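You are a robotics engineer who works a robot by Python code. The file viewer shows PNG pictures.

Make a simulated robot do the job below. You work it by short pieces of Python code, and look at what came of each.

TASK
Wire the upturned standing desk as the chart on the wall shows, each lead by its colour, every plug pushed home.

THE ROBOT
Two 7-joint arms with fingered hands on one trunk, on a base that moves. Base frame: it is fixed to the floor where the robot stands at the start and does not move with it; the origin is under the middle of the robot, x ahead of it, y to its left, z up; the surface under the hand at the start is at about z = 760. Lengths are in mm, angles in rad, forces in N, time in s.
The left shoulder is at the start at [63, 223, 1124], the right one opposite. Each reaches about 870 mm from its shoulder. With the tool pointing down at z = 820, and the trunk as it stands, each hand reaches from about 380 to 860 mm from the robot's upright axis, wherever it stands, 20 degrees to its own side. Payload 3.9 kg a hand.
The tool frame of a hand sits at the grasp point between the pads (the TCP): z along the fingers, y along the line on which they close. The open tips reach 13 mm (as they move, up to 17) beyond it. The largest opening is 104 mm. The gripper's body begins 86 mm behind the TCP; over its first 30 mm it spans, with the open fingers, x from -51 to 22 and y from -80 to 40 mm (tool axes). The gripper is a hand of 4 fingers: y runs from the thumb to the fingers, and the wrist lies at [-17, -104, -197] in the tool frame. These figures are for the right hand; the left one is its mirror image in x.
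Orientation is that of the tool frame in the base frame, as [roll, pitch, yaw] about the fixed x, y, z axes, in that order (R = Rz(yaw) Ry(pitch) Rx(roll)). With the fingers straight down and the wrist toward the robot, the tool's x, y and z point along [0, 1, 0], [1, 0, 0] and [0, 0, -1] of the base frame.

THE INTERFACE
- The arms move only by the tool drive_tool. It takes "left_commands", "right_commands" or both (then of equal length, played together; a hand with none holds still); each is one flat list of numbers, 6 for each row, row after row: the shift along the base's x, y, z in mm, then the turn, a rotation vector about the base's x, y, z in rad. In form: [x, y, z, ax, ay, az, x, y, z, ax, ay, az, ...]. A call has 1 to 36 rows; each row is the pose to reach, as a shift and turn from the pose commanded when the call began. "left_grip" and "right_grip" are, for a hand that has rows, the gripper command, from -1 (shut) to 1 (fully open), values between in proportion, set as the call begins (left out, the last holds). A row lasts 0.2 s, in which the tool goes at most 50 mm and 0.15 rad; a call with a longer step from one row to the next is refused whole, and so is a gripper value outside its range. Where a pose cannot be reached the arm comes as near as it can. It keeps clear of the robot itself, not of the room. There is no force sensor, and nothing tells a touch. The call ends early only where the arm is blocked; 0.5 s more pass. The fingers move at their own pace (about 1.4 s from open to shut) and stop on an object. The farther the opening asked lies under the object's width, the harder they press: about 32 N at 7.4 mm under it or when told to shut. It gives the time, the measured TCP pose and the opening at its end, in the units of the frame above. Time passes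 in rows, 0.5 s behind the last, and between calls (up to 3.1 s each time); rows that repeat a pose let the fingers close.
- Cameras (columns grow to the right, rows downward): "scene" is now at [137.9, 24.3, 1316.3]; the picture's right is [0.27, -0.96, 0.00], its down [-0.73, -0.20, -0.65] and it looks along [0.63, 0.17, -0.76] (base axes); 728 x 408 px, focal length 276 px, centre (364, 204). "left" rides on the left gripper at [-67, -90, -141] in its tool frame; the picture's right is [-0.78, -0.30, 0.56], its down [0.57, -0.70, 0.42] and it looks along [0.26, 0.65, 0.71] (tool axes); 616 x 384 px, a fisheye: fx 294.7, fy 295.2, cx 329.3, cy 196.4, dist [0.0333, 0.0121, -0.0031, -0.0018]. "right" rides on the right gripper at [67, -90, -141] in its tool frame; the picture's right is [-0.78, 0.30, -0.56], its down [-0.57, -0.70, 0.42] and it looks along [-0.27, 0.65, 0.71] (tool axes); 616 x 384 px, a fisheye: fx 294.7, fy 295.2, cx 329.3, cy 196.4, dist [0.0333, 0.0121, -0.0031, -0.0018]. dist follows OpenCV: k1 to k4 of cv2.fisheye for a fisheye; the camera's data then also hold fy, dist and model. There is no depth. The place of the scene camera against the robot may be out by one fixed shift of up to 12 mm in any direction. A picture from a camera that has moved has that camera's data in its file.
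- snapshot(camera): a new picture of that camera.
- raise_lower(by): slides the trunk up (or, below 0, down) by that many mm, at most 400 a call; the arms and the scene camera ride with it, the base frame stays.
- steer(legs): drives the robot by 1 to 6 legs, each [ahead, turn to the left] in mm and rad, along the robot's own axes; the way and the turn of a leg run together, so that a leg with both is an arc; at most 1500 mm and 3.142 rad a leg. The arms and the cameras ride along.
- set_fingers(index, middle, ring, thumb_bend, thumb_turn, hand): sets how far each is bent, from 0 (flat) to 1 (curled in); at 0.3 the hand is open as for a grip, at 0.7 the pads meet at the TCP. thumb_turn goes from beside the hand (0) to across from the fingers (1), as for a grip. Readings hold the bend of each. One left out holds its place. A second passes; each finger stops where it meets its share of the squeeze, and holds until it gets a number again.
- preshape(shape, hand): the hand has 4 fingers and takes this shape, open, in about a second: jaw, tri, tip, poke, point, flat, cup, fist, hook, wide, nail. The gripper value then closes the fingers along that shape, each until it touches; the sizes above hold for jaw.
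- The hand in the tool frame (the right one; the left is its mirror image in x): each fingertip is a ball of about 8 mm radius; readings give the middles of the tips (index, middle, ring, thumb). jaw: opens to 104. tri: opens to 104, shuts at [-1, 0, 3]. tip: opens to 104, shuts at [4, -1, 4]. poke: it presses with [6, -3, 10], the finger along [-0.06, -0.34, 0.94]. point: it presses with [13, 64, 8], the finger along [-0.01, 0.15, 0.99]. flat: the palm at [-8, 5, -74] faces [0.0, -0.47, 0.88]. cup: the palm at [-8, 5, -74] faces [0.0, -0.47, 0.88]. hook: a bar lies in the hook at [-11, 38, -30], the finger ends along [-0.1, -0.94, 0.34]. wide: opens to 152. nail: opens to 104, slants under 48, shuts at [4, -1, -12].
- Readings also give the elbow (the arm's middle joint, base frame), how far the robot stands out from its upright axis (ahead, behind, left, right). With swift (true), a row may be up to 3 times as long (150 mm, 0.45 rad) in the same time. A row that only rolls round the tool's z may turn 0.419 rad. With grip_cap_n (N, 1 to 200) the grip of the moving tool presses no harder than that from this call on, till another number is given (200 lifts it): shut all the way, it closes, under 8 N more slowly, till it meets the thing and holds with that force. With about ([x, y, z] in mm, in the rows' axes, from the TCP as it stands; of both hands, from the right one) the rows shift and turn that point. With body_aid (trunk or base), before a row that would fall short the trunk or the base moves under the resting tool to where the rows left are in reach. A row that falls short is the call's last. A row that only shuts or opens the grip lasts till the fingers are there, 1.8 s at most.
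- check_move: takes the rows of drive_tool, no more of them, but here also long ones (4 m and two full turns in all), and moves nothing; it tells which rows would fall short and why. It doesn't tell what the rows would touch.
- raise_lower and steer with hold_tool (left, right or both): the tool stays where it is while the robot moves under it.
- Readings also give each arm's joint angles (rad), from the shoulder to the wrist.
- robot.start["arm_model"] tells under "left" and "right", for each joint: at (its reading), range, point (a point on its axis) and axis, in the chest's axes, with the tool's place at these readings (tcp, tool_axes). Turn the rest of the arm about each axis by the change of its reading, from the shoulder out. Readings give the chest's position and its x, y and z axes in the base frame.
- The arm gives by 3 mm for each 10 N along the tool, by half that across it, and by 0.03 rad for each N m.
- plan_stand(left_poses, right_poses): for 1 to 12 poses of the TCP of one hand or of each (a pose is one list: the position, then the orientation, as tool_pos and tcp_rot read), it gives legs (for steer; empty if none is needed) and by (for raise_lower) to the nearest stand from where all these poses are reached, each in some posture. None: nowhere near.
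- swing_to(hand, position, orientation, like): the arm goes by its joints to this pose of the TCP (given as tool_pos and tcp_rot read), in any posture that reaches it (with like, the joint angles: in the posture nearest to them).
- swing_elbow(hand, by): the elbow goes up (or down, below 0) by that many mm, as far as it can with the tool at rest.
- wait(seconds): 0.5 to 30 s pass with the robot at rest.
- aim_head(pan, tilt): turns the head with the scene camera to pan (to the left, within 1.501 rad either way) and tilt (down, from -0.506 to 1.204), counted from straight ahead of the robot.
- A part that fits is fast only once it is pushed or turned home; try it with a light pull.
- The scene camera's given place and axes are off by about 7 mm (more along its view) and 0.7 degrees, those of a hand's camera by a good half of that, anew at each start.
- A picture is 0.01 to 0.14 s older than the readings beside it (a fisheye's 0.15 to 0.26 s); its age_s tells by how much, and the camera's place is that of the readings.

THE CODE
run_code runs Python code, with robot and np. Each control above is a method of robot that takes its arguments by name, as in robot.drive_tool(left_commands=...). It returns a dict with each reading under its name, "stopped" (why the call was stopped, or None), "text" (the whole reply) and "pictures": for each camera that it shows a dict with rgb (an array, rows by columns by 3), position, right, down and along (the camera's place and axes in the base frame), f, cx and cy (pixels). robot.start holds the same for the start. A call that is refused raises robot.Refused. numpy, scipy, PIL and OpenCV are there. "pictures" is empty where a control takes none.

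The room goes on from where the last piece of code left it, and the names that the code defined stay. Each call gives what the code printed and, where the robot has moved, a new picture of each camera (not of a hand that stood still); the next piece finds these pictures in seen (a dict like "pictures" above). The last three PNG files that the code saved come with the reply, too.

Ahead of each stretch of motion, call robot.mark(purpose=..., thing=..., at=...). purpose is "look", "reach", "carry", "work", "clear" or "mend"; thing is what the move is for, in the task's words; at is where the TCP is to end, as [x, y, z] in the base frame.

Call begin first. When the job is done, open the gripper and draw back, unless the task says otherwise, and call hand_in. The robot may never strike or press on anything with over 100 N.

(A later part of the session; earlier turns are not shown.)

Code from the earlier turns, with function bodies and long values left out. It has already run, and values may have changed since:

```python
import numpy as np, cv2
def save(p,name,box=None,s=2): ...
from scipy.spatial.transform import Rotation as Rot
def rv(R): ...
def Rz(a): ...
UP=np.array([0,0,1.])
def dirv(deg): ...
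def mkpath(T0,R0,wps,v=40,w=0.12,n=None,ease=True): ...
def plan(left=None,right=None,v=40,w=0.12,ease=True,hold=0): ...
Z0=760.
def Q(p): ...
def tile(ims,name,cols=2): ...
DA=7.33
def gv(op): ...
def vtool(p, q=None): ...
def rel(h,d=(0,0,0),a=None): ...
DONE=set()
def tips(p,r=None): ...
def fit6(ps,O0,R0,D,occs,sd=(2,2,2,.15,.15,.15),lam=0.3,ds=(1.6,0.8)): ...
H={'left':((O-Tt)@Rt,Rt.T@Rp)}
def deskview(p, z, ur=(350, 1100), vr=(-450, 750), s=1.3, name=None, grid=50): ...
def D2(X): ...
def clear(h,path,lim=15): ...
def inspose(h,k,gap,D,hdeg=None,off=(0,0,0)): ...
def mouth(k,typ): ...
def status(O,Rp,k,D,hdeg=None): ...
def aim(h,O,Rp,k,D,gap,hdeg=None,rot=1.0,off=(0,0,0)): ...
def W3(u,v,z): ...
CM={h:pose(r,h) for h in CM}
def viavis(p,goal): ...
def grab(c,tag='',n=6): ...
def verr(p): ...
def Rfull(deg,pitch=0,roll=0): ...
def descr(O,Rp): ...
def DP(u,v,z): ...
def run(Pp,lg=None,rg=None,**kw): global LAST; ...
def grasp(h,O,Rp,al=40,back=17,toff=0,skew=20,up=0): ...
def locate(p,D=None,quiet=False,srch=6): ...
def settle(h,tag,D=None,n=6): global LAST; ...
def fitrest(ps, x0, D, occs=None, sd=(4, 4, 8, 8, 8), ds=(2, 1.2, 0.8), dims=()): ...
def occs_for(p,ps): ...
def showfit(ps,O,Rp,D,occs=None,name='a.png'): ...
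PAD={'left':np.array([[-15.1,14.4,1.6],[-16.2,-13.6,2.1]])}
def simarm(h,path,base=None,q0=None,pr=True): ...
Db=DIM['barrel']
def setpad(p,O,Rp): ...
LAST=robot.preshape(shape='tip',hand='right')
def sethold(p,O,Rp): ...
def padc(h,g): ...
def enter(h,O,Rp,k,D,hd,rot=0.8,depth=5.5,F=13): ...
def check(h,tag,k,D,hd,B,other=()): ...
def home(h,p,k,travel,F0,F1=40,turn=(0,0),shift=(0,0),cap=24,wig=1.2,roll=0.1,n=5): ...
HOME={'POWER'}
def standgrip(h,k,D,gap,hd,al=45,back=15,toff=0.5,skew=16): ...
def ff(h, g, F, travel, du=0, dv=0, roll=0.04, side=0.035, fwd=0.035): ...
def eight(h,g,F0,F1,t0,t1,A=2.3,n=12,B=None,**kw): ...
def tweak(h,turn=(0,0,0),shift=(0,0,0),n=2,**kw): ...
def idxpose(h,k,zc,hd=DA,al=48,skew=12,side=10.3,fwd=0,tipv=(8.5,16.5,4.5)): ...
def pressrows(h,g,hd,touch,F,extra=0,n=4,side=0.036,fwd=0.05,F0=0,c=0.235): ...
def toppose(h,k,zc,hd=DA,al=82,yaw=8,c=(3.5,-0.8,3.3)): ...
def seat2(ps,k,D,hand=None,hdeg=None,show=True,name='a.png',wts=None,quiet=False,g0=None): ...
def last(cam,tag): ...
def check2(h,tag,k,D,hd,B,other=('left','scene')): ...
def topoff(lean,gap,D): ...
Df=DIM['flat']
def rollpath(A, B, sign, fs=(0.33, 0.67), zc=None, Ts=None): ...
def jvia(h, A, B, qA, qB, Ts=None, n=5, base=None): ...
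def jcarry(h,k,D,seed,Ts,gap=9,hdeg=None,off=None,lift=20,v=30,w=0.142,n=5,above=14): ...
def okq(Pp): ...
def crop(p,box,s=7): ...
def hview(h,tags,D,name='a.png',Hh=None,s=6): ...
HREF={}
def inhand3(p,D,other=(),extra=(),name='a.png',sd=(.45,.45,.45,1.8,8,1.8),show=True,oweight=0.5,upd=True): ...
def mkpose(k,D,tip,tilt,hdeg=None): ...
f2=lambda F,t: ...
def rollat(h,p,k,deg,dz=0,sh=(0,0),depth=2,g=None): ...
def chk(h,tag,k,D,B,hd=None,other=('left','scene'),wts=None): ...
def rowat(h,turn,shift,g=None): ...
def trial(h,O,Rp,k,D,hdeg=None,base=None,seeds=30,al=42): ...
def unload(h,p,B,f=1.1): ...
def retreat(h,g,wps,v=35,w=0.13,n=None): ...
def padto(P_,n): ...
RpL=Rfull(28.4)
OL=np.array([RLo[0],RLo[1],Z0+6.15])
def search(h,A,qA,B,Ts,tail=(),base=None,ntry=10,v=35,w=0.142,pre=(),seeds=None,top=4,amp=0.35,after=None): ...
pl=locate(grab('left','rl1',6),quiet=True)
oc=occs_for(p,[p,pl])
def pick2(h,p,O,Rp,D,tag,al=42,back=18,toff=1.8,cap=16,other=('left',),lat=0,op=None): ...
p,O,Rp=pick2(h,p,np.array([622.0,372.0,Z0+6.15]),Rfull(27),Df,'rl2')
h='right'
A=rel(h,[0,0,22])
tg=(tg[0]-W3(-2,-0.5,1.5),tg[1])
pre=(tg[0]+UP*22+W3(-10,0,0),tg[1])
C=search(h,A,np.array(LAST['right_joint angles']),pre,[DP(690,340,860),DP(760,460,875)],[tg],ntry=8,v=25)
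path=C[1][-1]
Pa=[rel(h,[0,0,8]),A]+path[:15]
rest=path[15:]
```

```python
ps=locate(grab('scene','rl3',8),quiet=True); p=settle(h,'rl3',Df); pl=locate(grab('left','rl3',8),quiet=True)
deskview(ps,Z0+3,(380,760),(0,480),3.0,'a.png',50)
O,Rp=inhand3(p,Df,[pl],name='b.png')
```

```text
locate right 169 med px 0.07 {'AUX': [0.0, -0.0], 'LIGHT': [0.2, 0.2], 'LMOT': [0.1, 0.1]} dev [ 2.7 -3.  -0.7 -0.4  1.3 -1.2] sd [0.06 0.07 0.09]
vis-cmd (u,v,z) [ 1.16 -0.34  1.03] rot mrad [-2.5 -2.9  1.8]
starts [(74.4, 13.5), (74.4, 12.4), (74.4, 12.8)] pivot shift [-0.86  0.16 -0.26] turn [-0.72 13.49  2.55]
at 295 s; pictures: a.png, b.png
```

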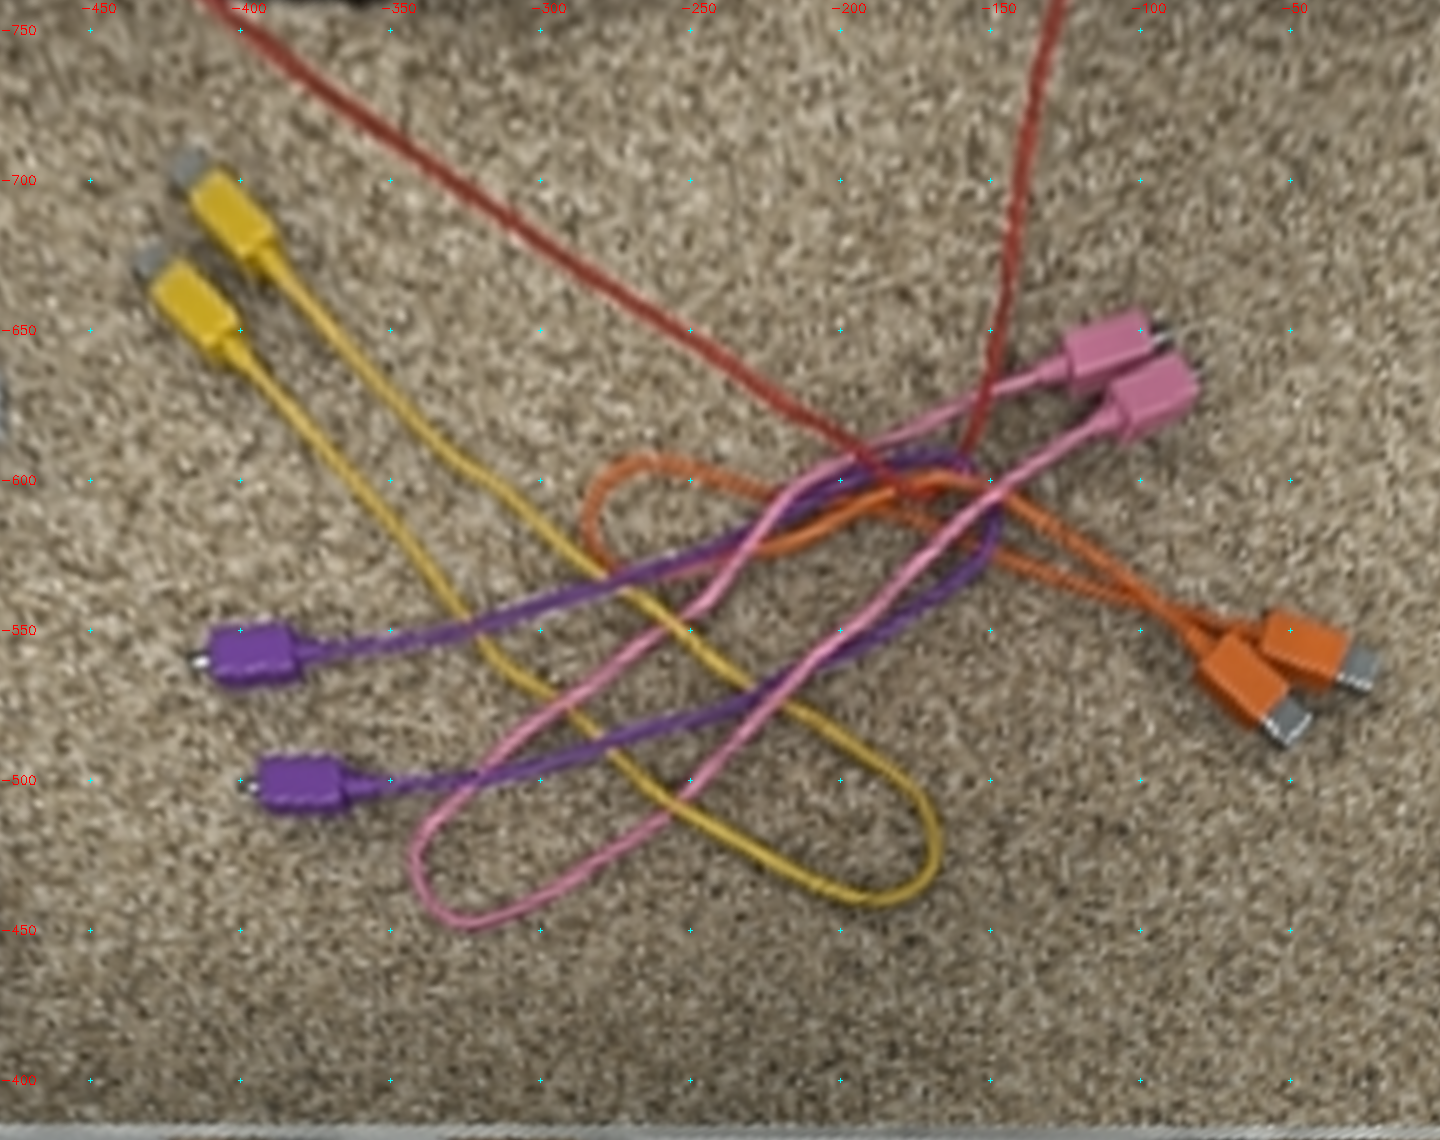

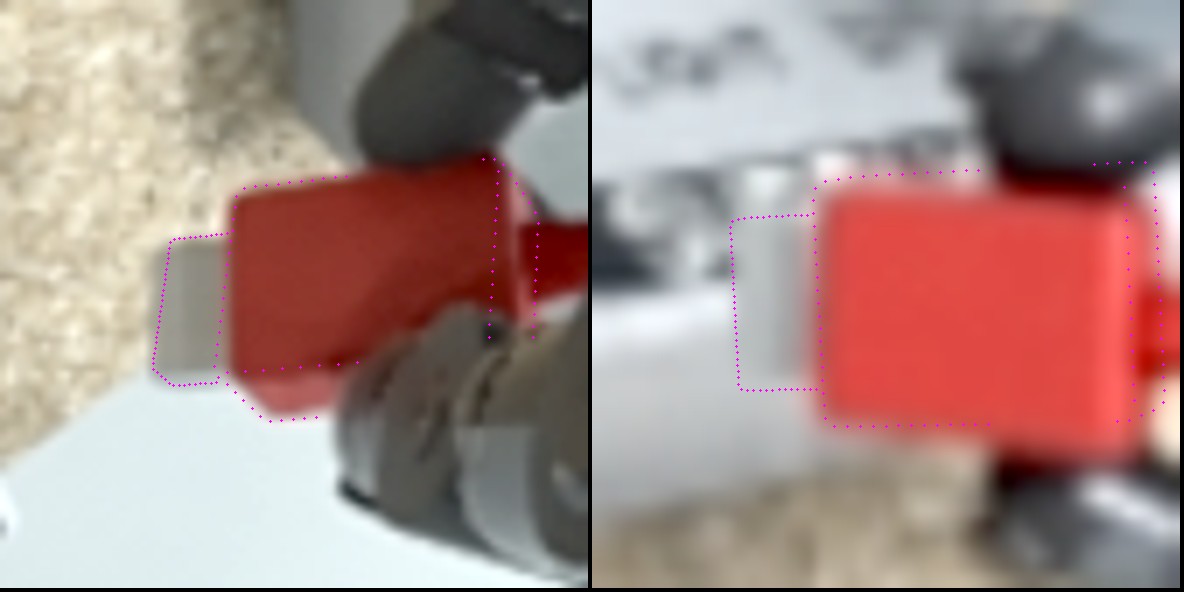

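```python
def refit(p,ot,D,show=True,name='a.png',sd=(2,2,2,.12,.12,.12)):
    h=p['cam']; T,R=vtool(p); ps=[p]+list(ot); oc=occs_for(p,ps); O0=T+R@HREF[h][0]; R0=R@HREF[h][1]; pv=PAD[h].mean(0); best=[]
    for a in ((0,0,0),(-6,0,6),(6,0,6),(0,6,0),(0,-6,0),(-6,0,-6)):
        R1=R0@Rot.from_rotvec(np.radians(a)).as_matrix(); O,Rp,sc=fit6(ps,O0+R0@pv-R1@pv,R1,D,oc,sd,ds=(2.2,1.3,.8)); best.append((sc,O,Rp))
    print([round(float(b[0]),1) for b in best]); sc,O,Rp=max(best,key=lambda b:b[0]); print('moved',(O+Rp@pv-O0-R0@pv)@R0,np.degrees(rv(R0.T@Rp)))
    if show: showfit(ps,O,Rp,D,oc,name)
    sethold(p,O,Rp); setpad(p,O,Rp); HREF[h]=H[h]; return O,Rp
O,Rp=refit(p,[pl],Df)
tg=inspose(h,'LMOT',9,Df); tg=(tg[0]-W3(0,-0.5,1.5),tg[1]); pre=(tg[0]+UP*20+W3(-10,0,0),tg[1])
C=search(h,CM[h],np.array(LAST['right_joint angles']),pre,[DP(775,475,872)],[tg],ntry=5,v=16,amp=0.15)
print(okq({h:C[0][-1]})); print(D2(tg[1][:,2]),D2(tg[1][:,1])); clear(h,[inspose(h,'LMOT',-8.5,Df)],25)
```

```text
[56.2, 56.7, 53.2, 56.9, 54.6, 54.5]
moved [-1.92 -0.81 -2.03] [-3.75  4.51  8.79]
PAD [[-17.86 -14.12   5.51]
 [-16.18  16.68   4.85]]
  score 0.56 (17, np.float64(0.7), 112, 62.2, 2, array([ 1.15,  0.3 , -1.42,  1.11, -0.07, -0.65,  0.84]))
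  score 0.56 (17, np.float64(0.52), 113, 63.1, 2, array([ 1.57,  0.32, -2.05,  1.14,  0.04, -0.59,  1.48]))
  score 0.56 (17, np.float64(0.66), 91, 40.2, 2, array([ 1.06,  0.26, -1.28,  1.1 , -0.11, -0.65,  0.7 ]))
  score 0.56 (17, np.float64(0.52), 74, 38.8, 3, array([ 0.89,  0.12, -0.97,  1.07, -0.2 , -0.64,  0.39]))
True
[ 0.7   0.07 -0.71] [0.22 0.93 0.31]
clear right [(11.0, ('thIP', 'LMOT'), 0), (20.7, ('idxDIP', 'LMOT'), 0)]
at 299 s; pictures: scene, a.png
```

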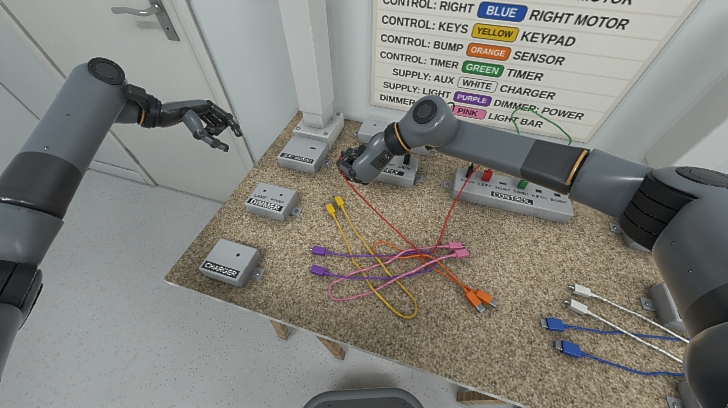

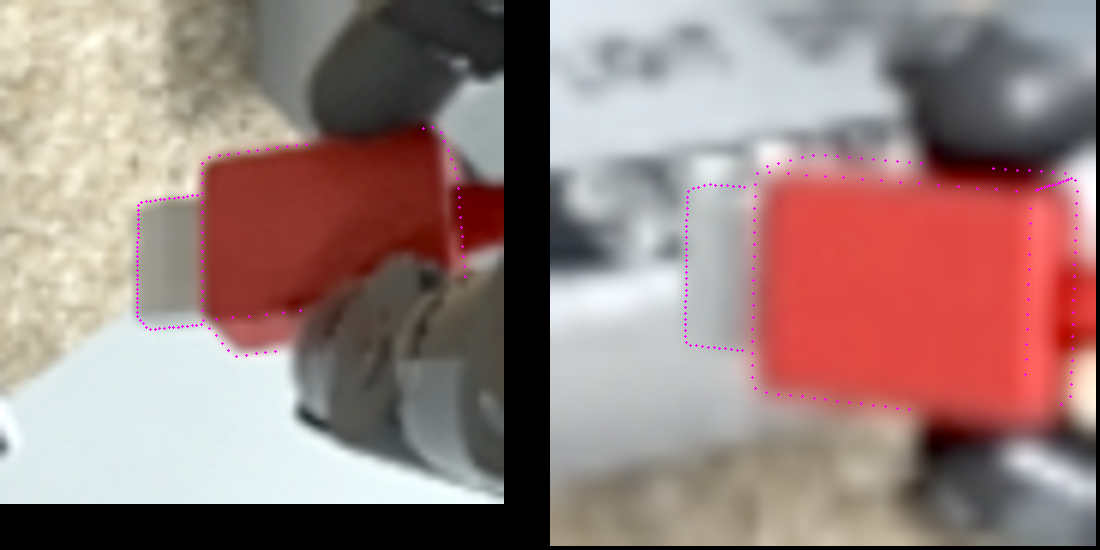

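```python
path=C[0][-1]; run({h:path+[path[-1]]})
p=settle(h,'rl4',Df); pl=locate(grab('left','rl4',8),quiet=True)
O,Rp=inhand3(p,Df,[pl],mouth('LMOT','flat'),sd=(.7,.7,.7,2.5,8,2.5),oweight=1); status(O,Rp,'LMOT',Df)
```

```text
right pos [737.6 622.1 835.6] err [-0.41 -1.71 -0.14] rot err mrad [-3. -1.  7.] open 8.8 idx [ 7.4 12.7  4.4] thumb [ -4.8 -13.4   2.8] elbow [542.5, 149.7, 1000.1] q [1.086, 0.276, -1.314, 1.103, -0.093, -0.641, 0.726] chest z 1118.6
locate right 31 med px 0.19 {'LMOT': [-0.0, -0.4]} dev [-1.1 -2.  -0.  -0.2 -0.9 -1.1] sd [0.1  0.21 0.19]
vis-cmd (u,v,z) [-2.9  -2.01  1.35] rot mrad [-2.3  0.7  6.4]
starts [(104.3, 2.5), (104.0, 5.3), (103.8, 6.2)] pivot shift [-0.56  0.36 -1.34] turn [-1.9   2.54  4.33]
tip - socket (u,v,z) [-0.46 -3.62  9.63] tilt about (u,v,z) deg [-4.45 -2.52  2.27]
at 306 s; pictures: scene, right, a.png
```

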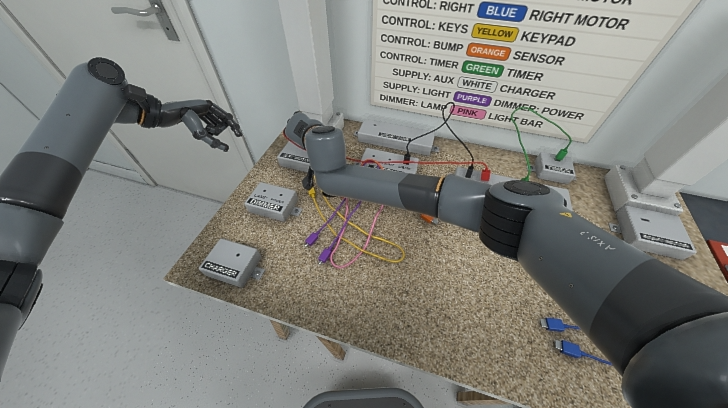

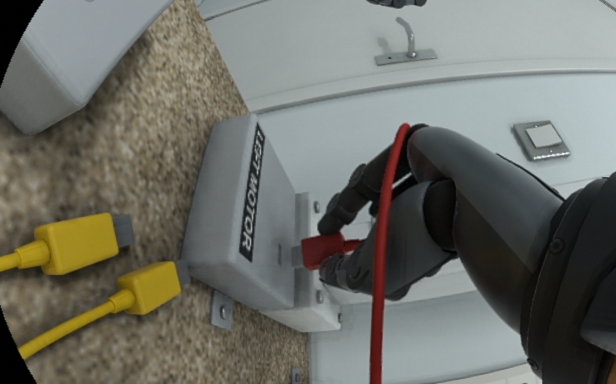

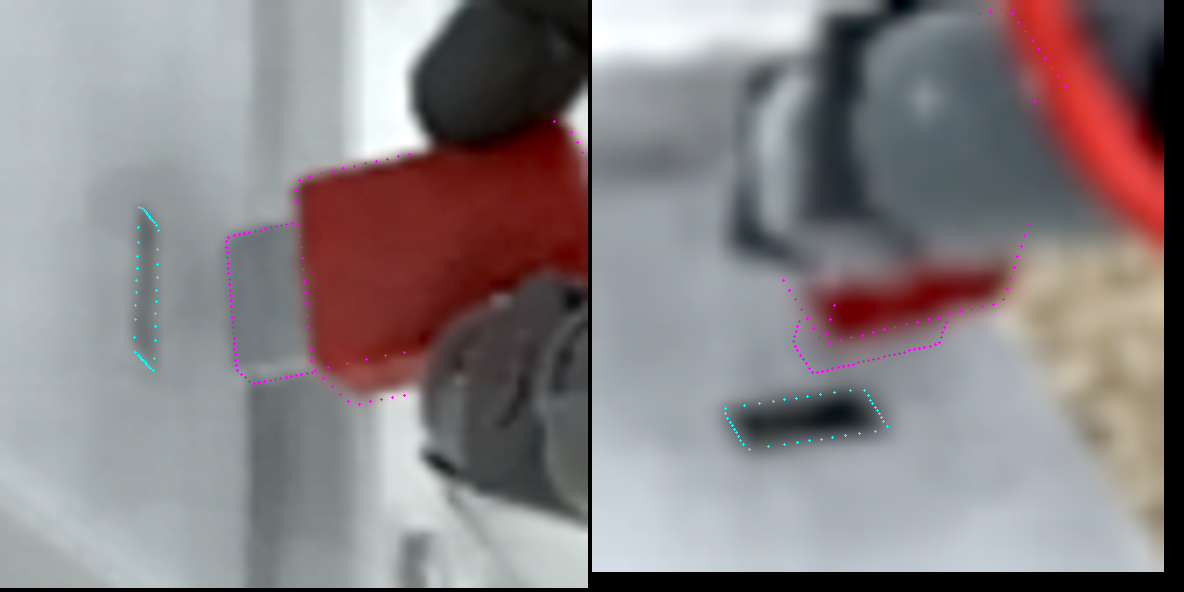

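```python
ps=locate(grab('scene','rl4',8),quiet=True); save(ps,'a.png',(250,90,560,290),5); save(pl,'b.png',s=2.5)
```

```text
at 306 s; pictures: a.png, b.png
```

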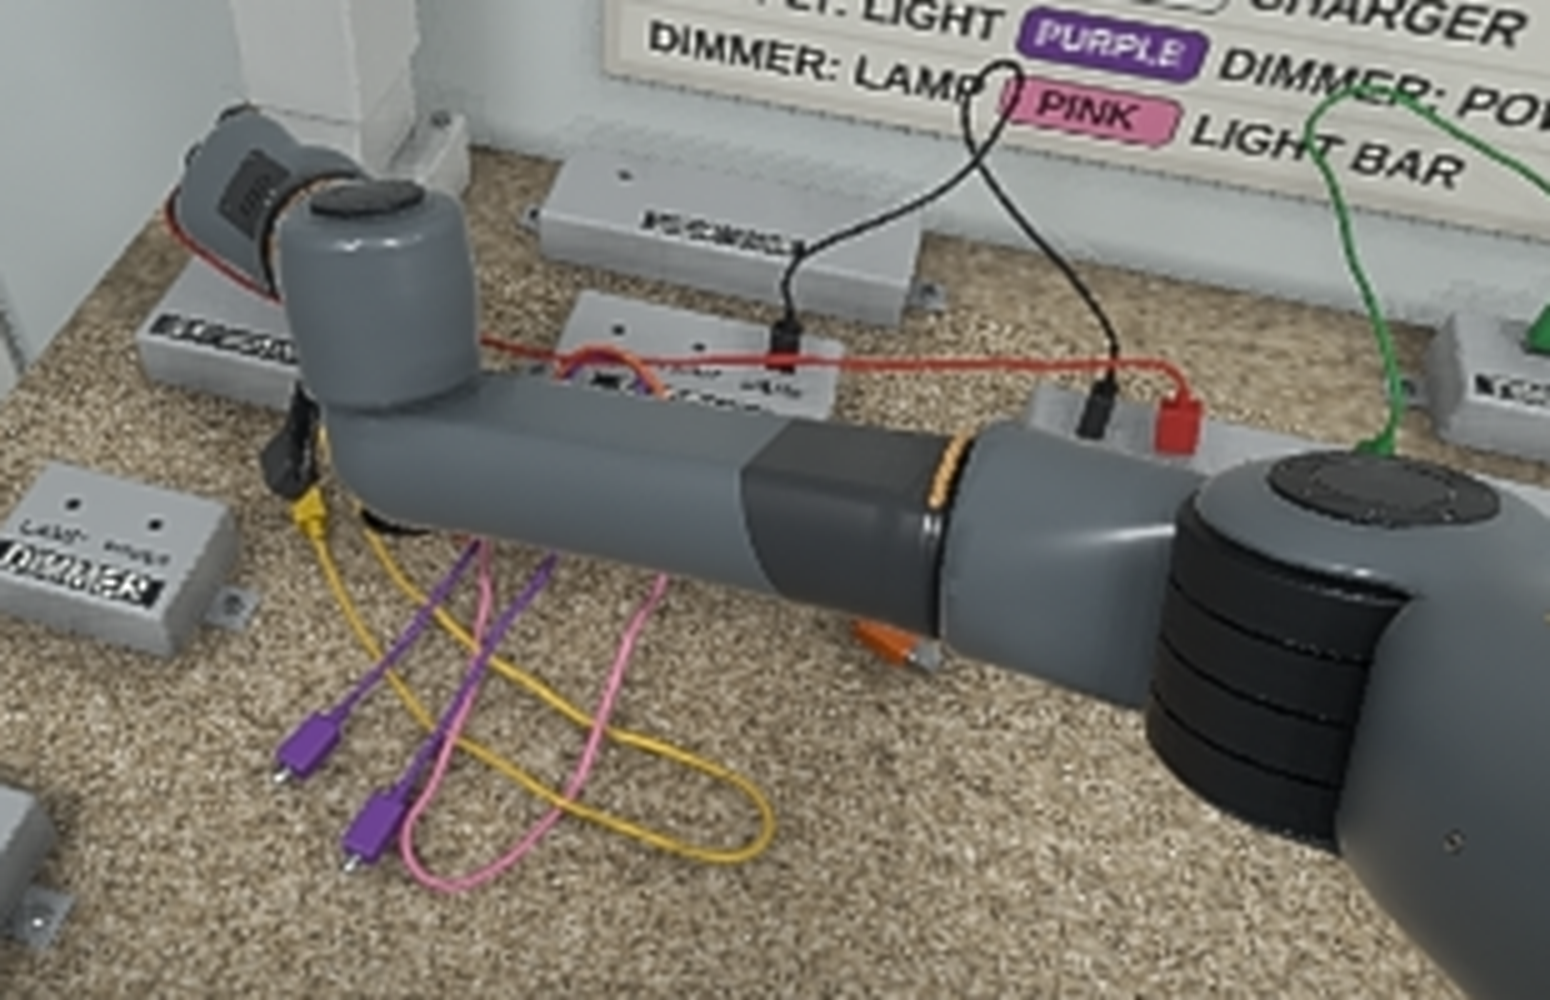

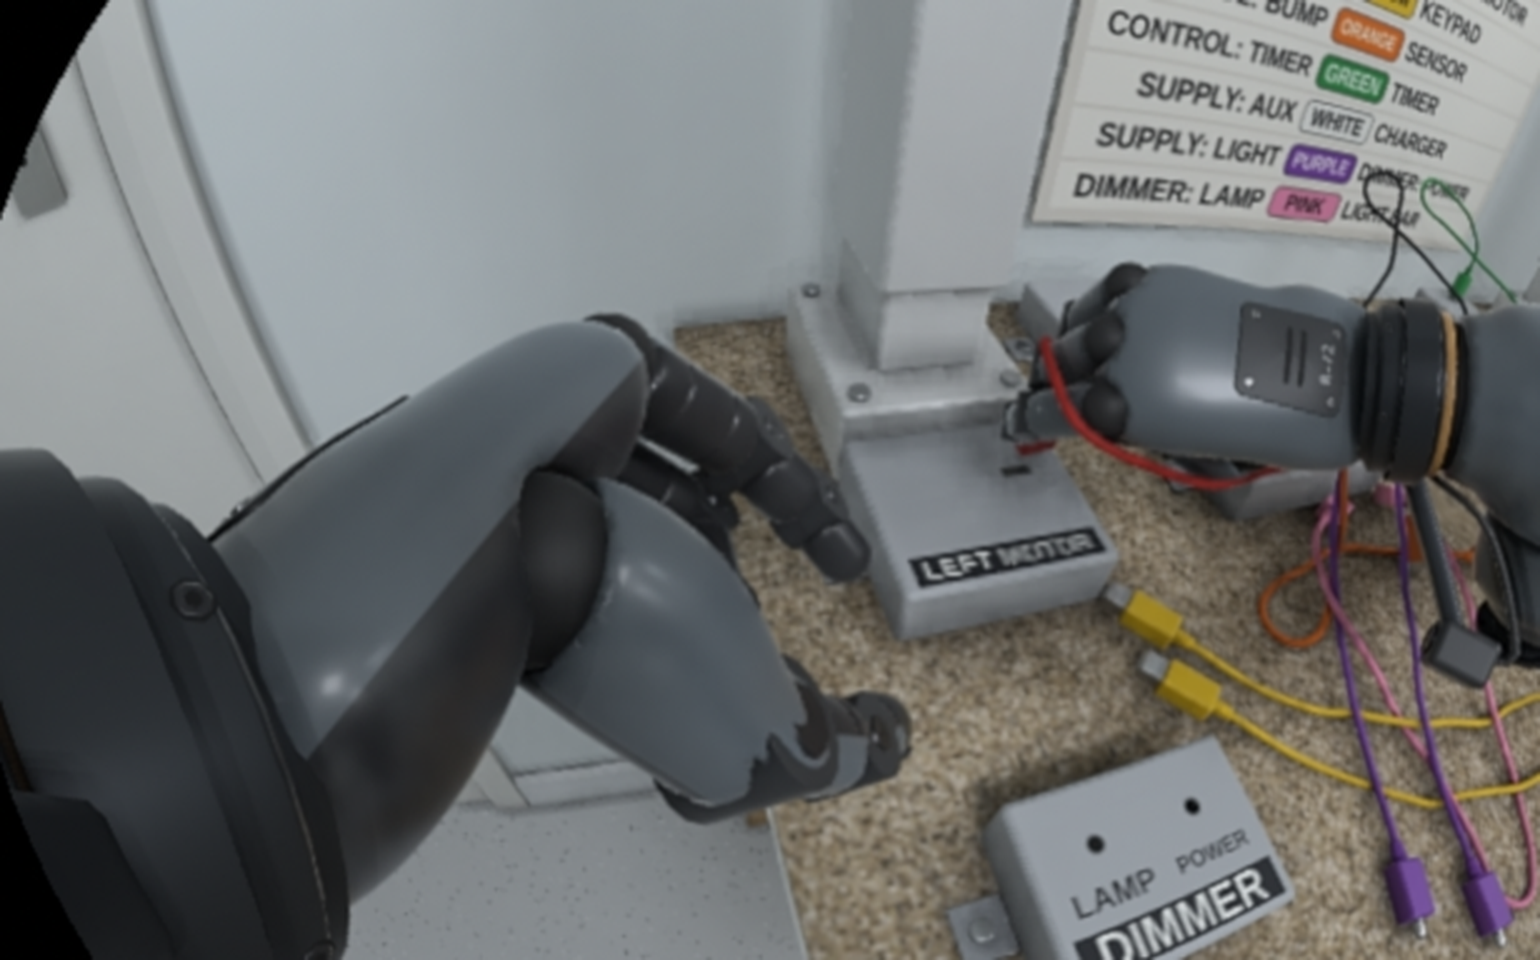

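```python
O2,Rp2=inhand3(p,Df,[pl],mouth('LMOT','flat'),sd=(1.2,1.2,1.2,4,8,4),oweight=1,show=False,upd=False); status(O2,Rp2,'LMOT',Df)
T,R=vtool(p); print([(t-O2)@Rp2 for t in tips(p,p['r'])[::3]])
Om=(O+O2)/2; Rm=Rot.from_rotvec(0.5*rv(Rp2@Rp.T)).as_matrix()@Rp; sethold(p,Om,Rm); setpad(p,Om,Rm); HREF[h]=H[h]
g=aim(h,Om,Rm,'LMOT',Df,2.5); Pp=plan(right=[(g[0]+UP*2,g[1]),g],v=3.5,w=0.04,hold=1); assert okq(Pp) is True; clear(h,[(g[0]-UP*11,g[1])],12); run(Pp)
p=settle(h,'rl5',Df); pl=locate(grab('left','rl5',8),quiet=True)
O,Rp=inhand3(p,Df,[pl],mouth('LMOT','flat'),sd=(.7,.7,.7,2.5,5,2.5),oweight=1); status(O,Rp,'LMOT',Df)
```

```text
starts [(106.7, 2.8), (106.1, 3.4), (106.2, 3.2)] pivot shift [-0.65  0.07 -1.37] turn [-3.49  2.82  5.89]
tip - socket (u,v,z) [-0.31 -3.85  9.76] tilt about (u,v,z) deg [-6.01 -2.8   3.86]
[array([-18.32, -12.94,   5.99]), array([-16.19,  15.83,   6.33])]
PAD [[-18.18 -13.09   6.17]
 [-16.43  15.71   6.1 ]]
clear right [(8.1, ('thIP', 'LMOT'), 0)]
right pos [739.8 625.8 829. ] err [0.25 0.31 0.11] rot err mrad [ 1.  0. 10.] open 8.8 idx [ 7.4 12.7  4.4] thumb [ -4.8 -13.4   2.8] elbow [536.3, 150.6, 984.3] q [1.052, 0.251, -1.281, 1.058, -0.183, -0.618, 0.867] chest z 1118.6
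locate right 25 med px 0.23 {} dev [-1.3 -1.6 -1.8 -0.8 -1.   0.1] sd [0.1  0.23 0.24]
vis-cmd (u,v,z) [-2.   -1.01  0.45] rot mrad [ 1.  -1.   8.7]
starts [(106.9, 0.0), (106.2, 1.2), (106.2, 0.7)] pivot shift [ 0.1  -0.01 -0.29] turn [ 0.36  0.05 -0.27]
tip - socket (u,v,z) [1.3  1.17 1.57] tilt about (u,v,z) deg [ 0.44 -0.11 -0.24]
at 307 s; pictures: scene, right, a.png
```

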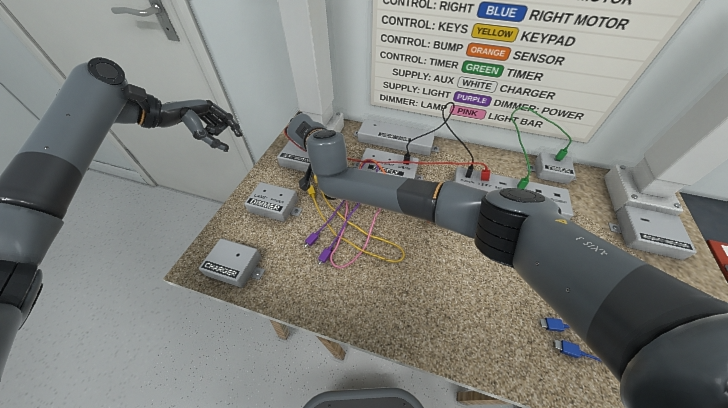

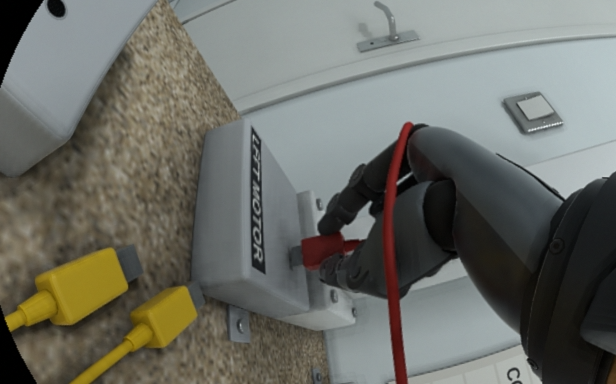

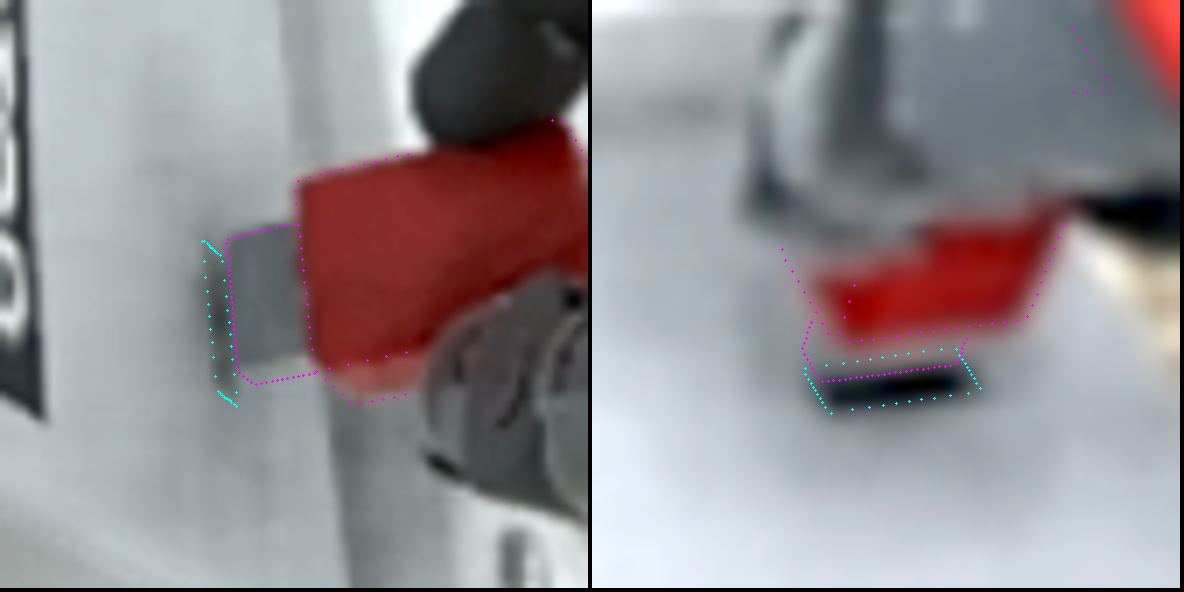

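```python
def ff2(h,g,F,t,fwd=0.055,side=0.08,roll=0.08,yaw=0.08,hd=None):
    sg=1 if h=='right' else -1; hd=DA if hd is None else hd; a=dirv(hd); l=dirv(hd+90); T,R=g; Cp=padc(h,g)
    dR=Rot.from_rotvec(np.radians(sg*F*(roll*a-yaw*UP))).as_matrix(); return Cp+dR@(T-Cp)+a*fwd*F-l*sg*side*F-UP*t,dR@R
B=tuple(D2(verr(p)))
g1=aim(h,O,Rp,'LMOT',Df,1.3,None,0.6); gE=aim(h,O,Rp,'LMOT',Df,0.0,None,0.6)
rows=[g1,g1,gE]+[ff2(h,gE,F,t) for F,t in ((5,2),(11,4.5),(17,7.5),(22,10),(26,12.5),(30,14.5),(33,16.5))]; rows.append(rows[-1])
robot.mark(purpose='work',thing='push the red plug home in LEFT MOTOR',at=[float(x) for x in gE[0]-UP*8.5])
run({h:rows})
p,O,Rp,gap,lean=chk(h,'rl6','LMOT',Df,B,other=('left',),wts=[1,1])
```

```text
vis-cmd (u,v,z) [-2.   -1.01  0.45] rot mrad [ 1.  -1.   8.7]
right pos [736.9 623.5 820.1] err [-3.67  1.89  9.31] rot err mrad [ 4. -2.  6.] open 9.1 idx [ 7.9 13.9  5.9] thumb [ -6.8 -11.7   2.2] elbow [528.6, 149.8, 973.2] q [1.005, 0.22, -1.253, 1.021, -0.298, -0.628, 0.96] chest z 1118.6
locate right 27 med px 0.17 {} dev [-1.  -0.5 -2.1  0.2  0.5 -0.7] sd [0.08 0.22 0.24]
vis-cmd (u,v,z) [-5.89  1.42  9.14] rot mrad [ 4.  -2.6  7. ]
give [-3.89  2.43  8.69] force on hand (u,v,z) [-6. 19. 37.]
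pads [array([-6.9, 14. , 18.8]), array([ -7.7, -15.8,  18.7])]
LMOT rl6 GAP 3.84 offset [-0.06  0.  ] lean [ 1.05 -1.85  0.26] score 57
at 310 s; pictures: scene, right, a.png
```

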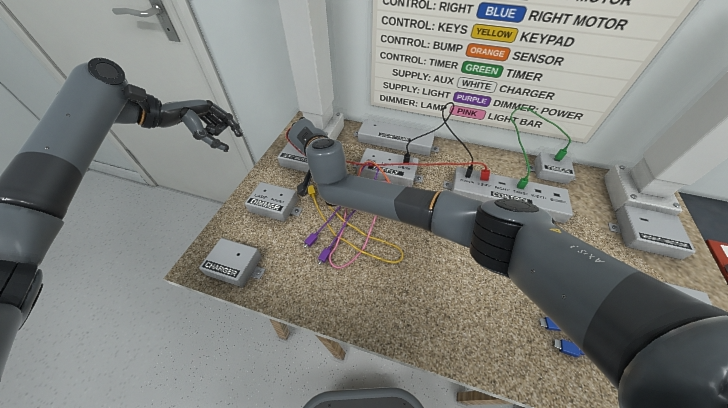

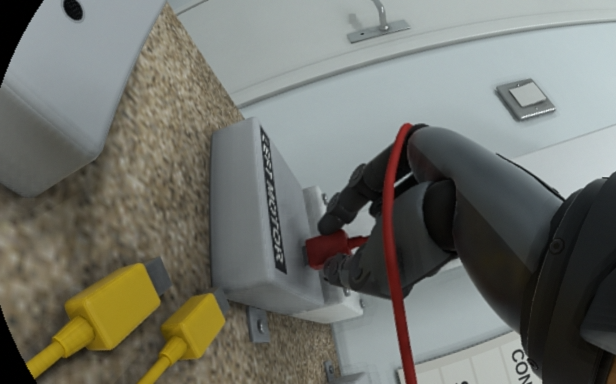

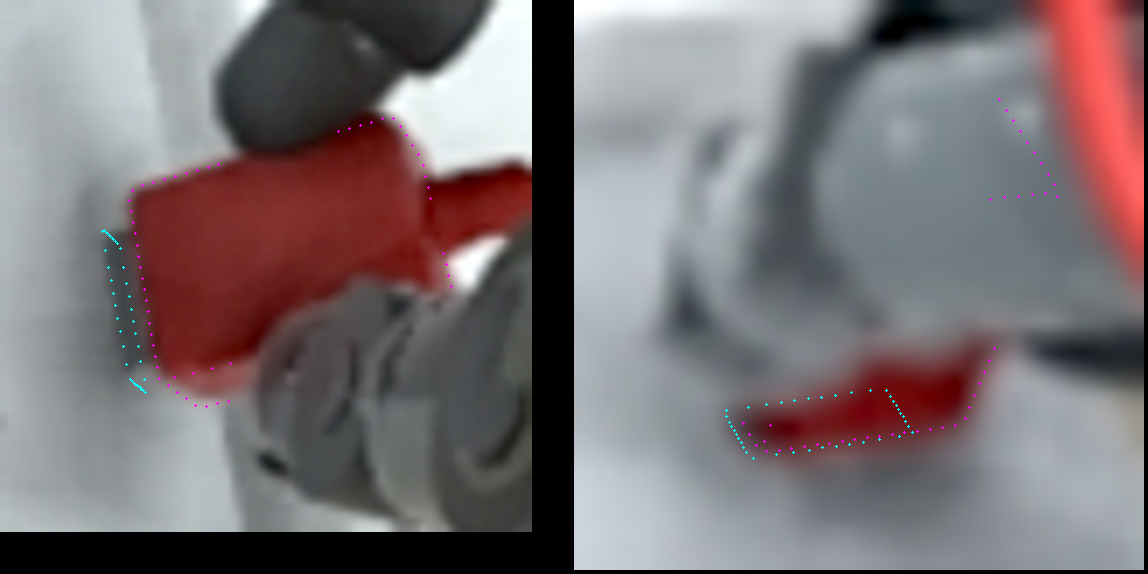

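```python
rows=[rowat(h,t,s) for t,s in (((-0.2,0,0),(0.1,0.9,2.5)),((-0.4,0,0),(0.1,1.9,4.5)),((-0.4,0,0),(0.8,1.2,2.5)),((-0.4,0,0),(1.4,0.6,0.6)),((-0.4,0,0),(1.6,0.3,-1)),((-0.4,0,0),(1.6,0.3,-1)))]
run({h:rows})
p,O,Rp,gap,lean=chk(h,'rl7','LMOT',Df,B,other=('left',),wts=[1,1])
```

```text
right pos [739.6 624.4 816.3] err [-2.51  2.25  6.51] rot err mrad [10. -1.  7.] open 9.1 idx [ 7.9 13.9  5.9] thumb [ -6.8 -11.7   2.2] elbow [524.8, 149.3, 975.7] q [1.007, 0.213, -1.251, 1.002, -0.3, -0.616, 0.962] chest z 1118.6
locate right 27 med px 0.19 {} dev [-0.9 -2.1 -3.5 -1.   0.2  0.6] sd [0.08 0.22 0.24]
vis-cmd (u,v,z) [-5.69  1.06  7.39] rot mrad [9.8 0.2 7.2]
give [-3.69  2.07  6.94] force on hand (u,v,z) [-8. 16. 28.]
pads [array([-5.1, 14. , 16. ]), array([ -5.9, -15.8,  16. ])]
LMOT rl7 GAP 1.02 offset [ 0.01 -0.01] lean [ 1.93 -1.31  0.22] score 61
at 311 s; pictures: scene, right, a.png
```

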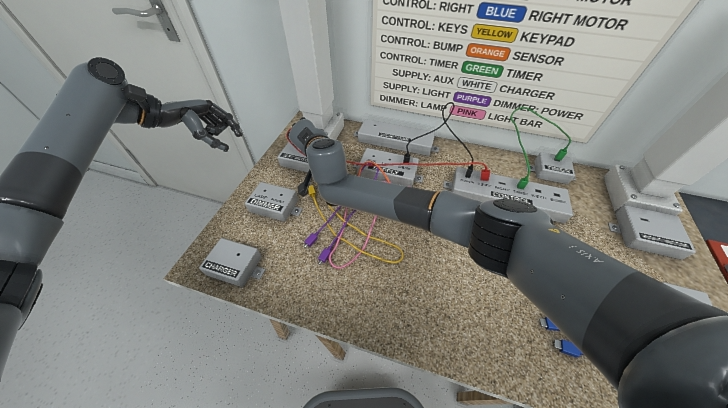

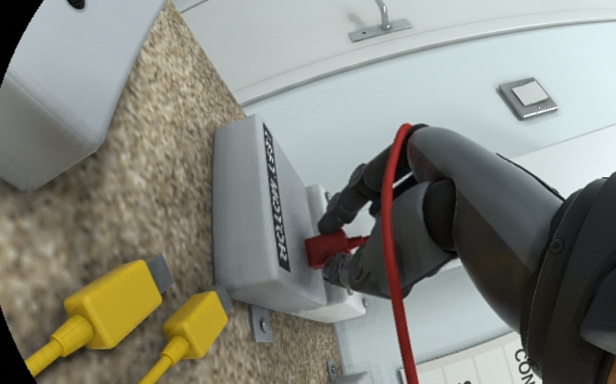

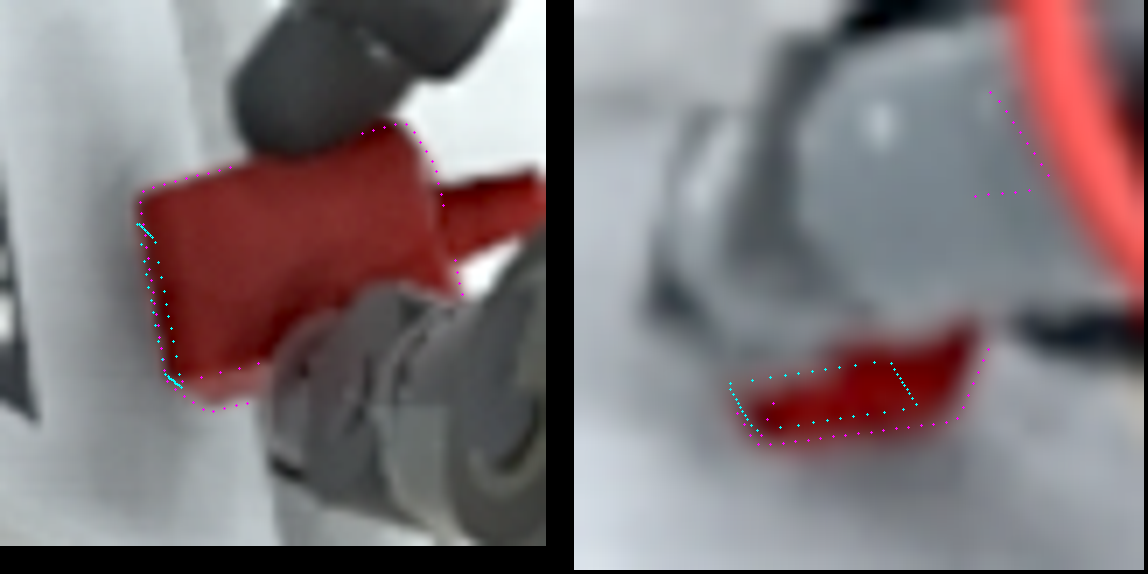

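```python
rows=[rowat(h,t,s) for t,s in (((-0.7,0,0),(-0.2,0.9,1.0)),((-1.2,0,0),(0.2,0.7,-0.7)),((-1.2,0,0),(0.5,0.3,-2.2)),((-1.2,0,0),(0.5,0.3,-2.2)))]
run({h:rows})
p,O,Rp,gap,lean=chk(h,'rl8','LMOT',Df,B,other=('left',),wts=[1,1])
```

```text
right pos [739.7 624.8 816. ] err [-2.85  2.17  8.38] rot err mrad [13. -1.  3.] open 9.1 idx [ 7.9 13.9  5.9] thumb [ -6.8 -11.7   2.2] elbow [524.7, 152.7, 977.4] q [1.016, 0.204, -1.258, 0.995, -0.278, -0.625, 0.939] chest z 1118.6
locate right 27 med px 0.19 {} dev [-0.5 -2.9 -2.1 -0.4 -0.9  1.9] sd [0.09 0.22 0.24]
vis-cmd (u,v,z) [-5.84  1.07  8.73] rot mrad [12.3 -1.3  5.9]
give [-3.85  2.07  8.28] force on hand (u,v,z) [-7. 16. 35.]
pads [array([-4.7, 14.3, 14.9]), array([ -5.5, -15.4,  15.4])]
LMOT rl8 GAP 0.29 offset [ 0.05 -0.02] lean [0.43 0.6  0.17] score 63
at 312 s; pictures: scene, a.png
```

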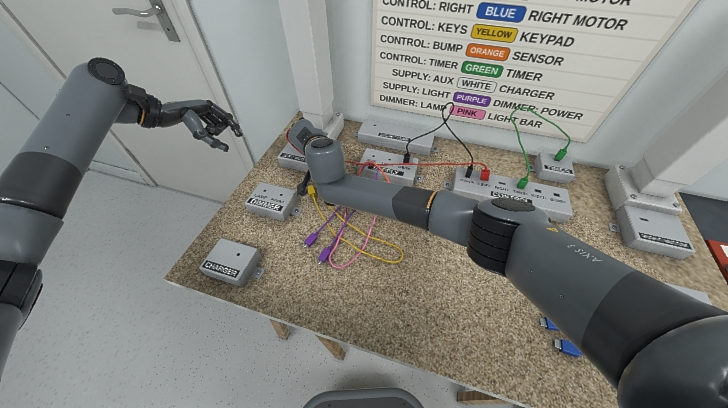

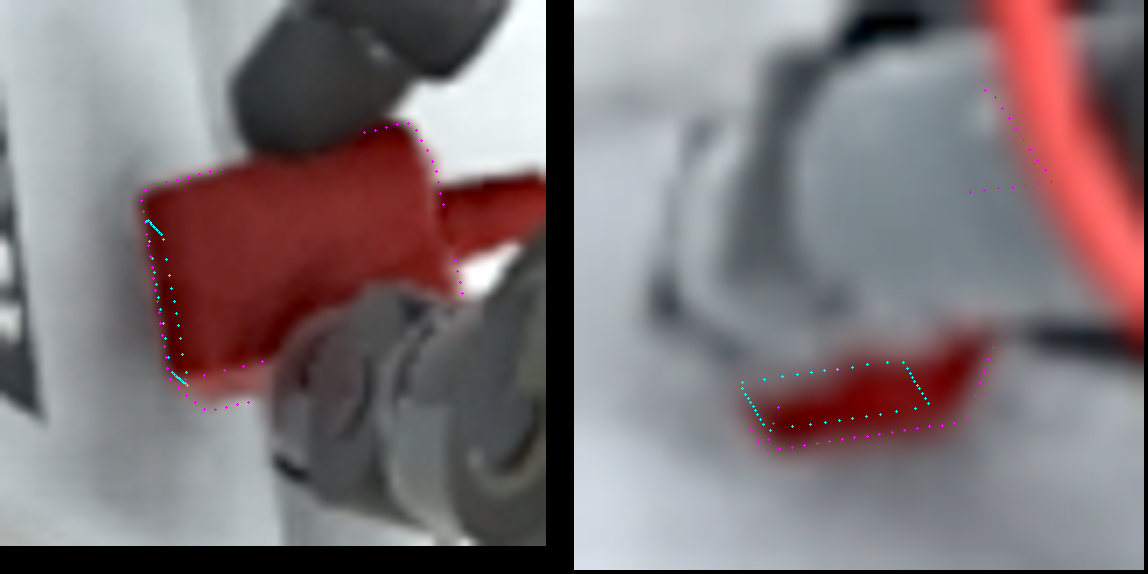

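```python
HOME.add('LMOT'); pLM=p
g=unload(h,p,B); z=g[1][:,2]; rr=lambda a:g[1]@Rz(np.radians(a))
wps=[(g[0]-z*16+UP*3,g[1]),(g[0]-z*42+W3(0,-22,4),rr(-12)),(g[0]-z*80+W3(0,-55,6),rr(-35))]
P0=[g,(g[0]-z*3,g[1])]+mkpath(g[0]-z*3,g[1],wps,13,0.1); clear(h,P0,10); simarm(h,P0); assert okq({h:P0}) is True
robot.mark(purpose='clear',thing='let go of the red plug in LEFT MOTOR',at=[float(x) for x in wps[-1][0]])
run(plan(right=[g],v=6,ease=False)); run({h:P0},rg=gv(26)); DONE.add('LMOT')
pl=locate(grab('left','rl9',8),quiet=True); save(pl,'a.png',s=2.2); seat2([pl],'LMOT',Df,None,DA,name='b.png')
```

```text
clear right [(6.7, ('thIP', 'LMOT'), 0)]
right fail [] margin 0.60 worst (91, 'fore', 'DIMMER', 0) end q [ 1.29  0.65 -1.47  1.65  0.5  -0.7   0.2 ] elbow [ 595.   79. 1083.]
right pos [738.2 624.5 817.6] err [0.13 0.15 0.87] rot err mrad [6. 2. 6.] open 9.0 idx [ 7.9 13.9  5.9] thumb [ -7.4 -12.8   2.2] elbow [526.9, 153.7, 973.7] q [1.016, 0.213, -1.257, 1.019, -0.258, -0.642, 0.918] chest z 1118.0
right pos [691.7 557.6 879.9] err [-0.53  1.01 -1.41] rot err mrad [ 0. -1. -3.] open 25.8 idx [ 9.3 20.4  3.5] thumb [  0.4 -23.4   2.5] elbow [599.4, 79.3, 1086.1] q [1.293, 0.653, -1.471, 1.656, 0.492, -0.703, 0.216] chest z 1118.5
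LMOT rl9 GAP 2.39 offset [0.03 0.02] lean [-3.01 -0.74 -0.39] score 31
at 316 s; pictures: scene, right, a.png, b.png
```

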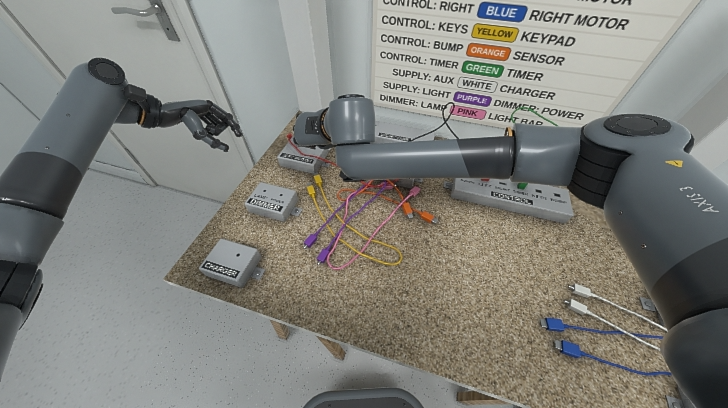

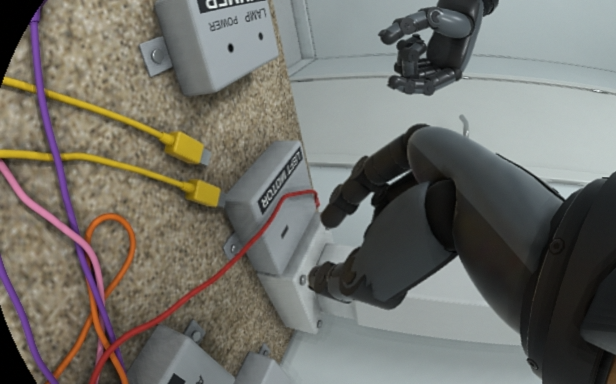

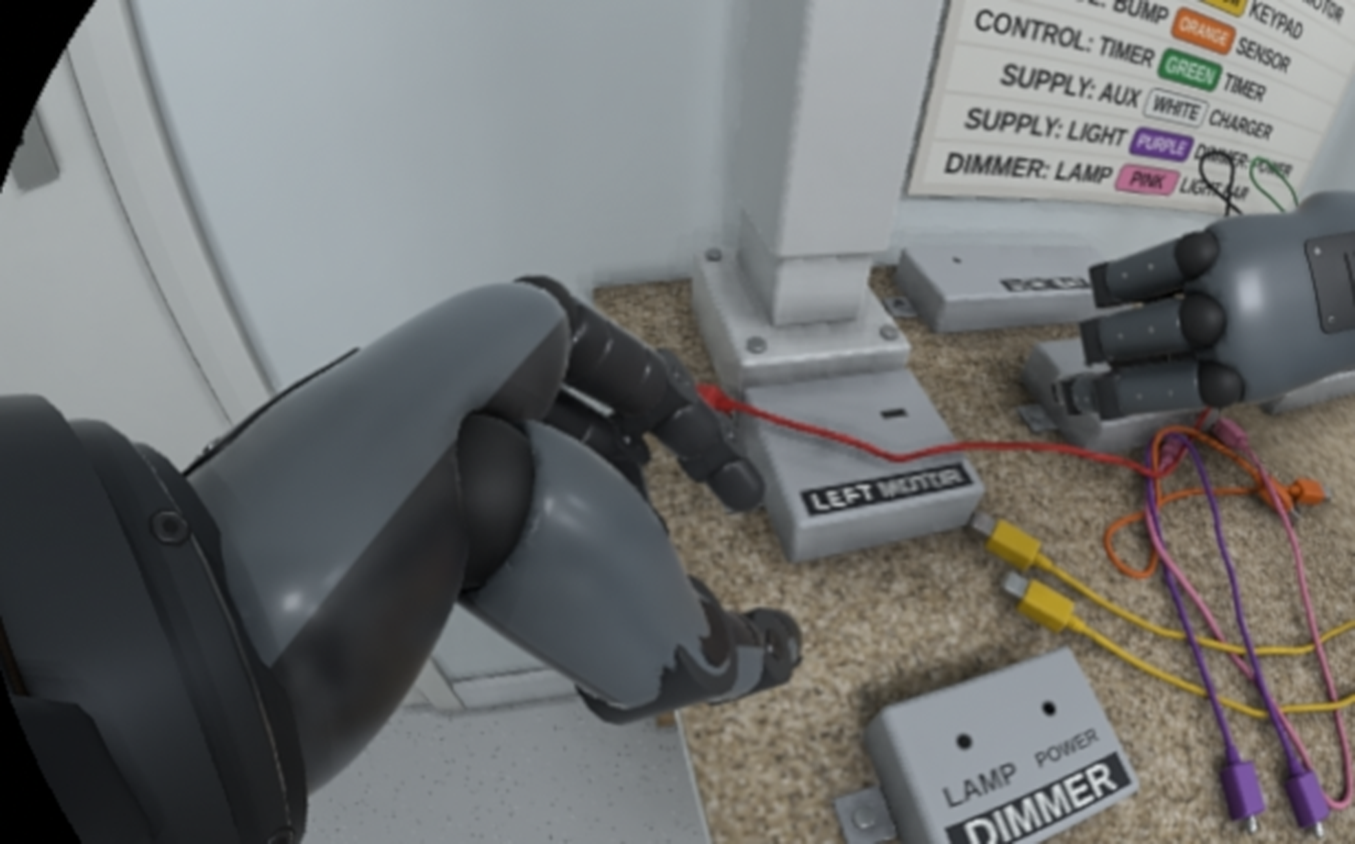

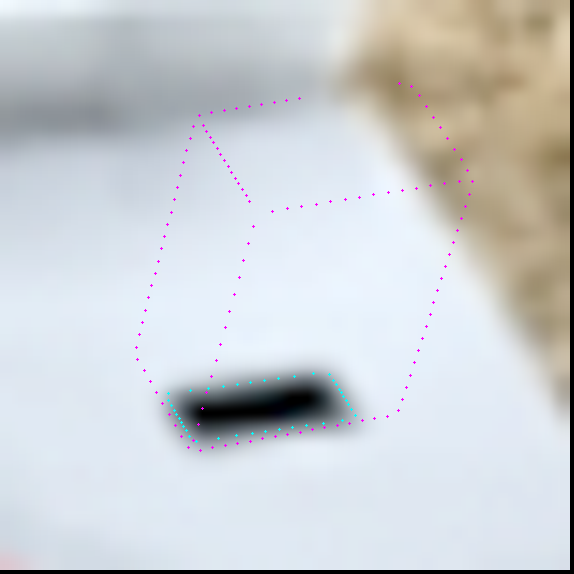

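```python
HOME.discard('LMOT'); DONE.discard('LMOT')
ps=locate(grab('scene','rl9',8),quiet=True); p=locate(grab('right','rl9',8),quiet=True)
save(ps,'a.png',(250,90,560,290),5); tile([crop(p,(280,160,360,240),9),crop(pl,(290,150,370,220),9)],'b.png')
```

```text
at 316 s; pictures: a.png, b.png
```

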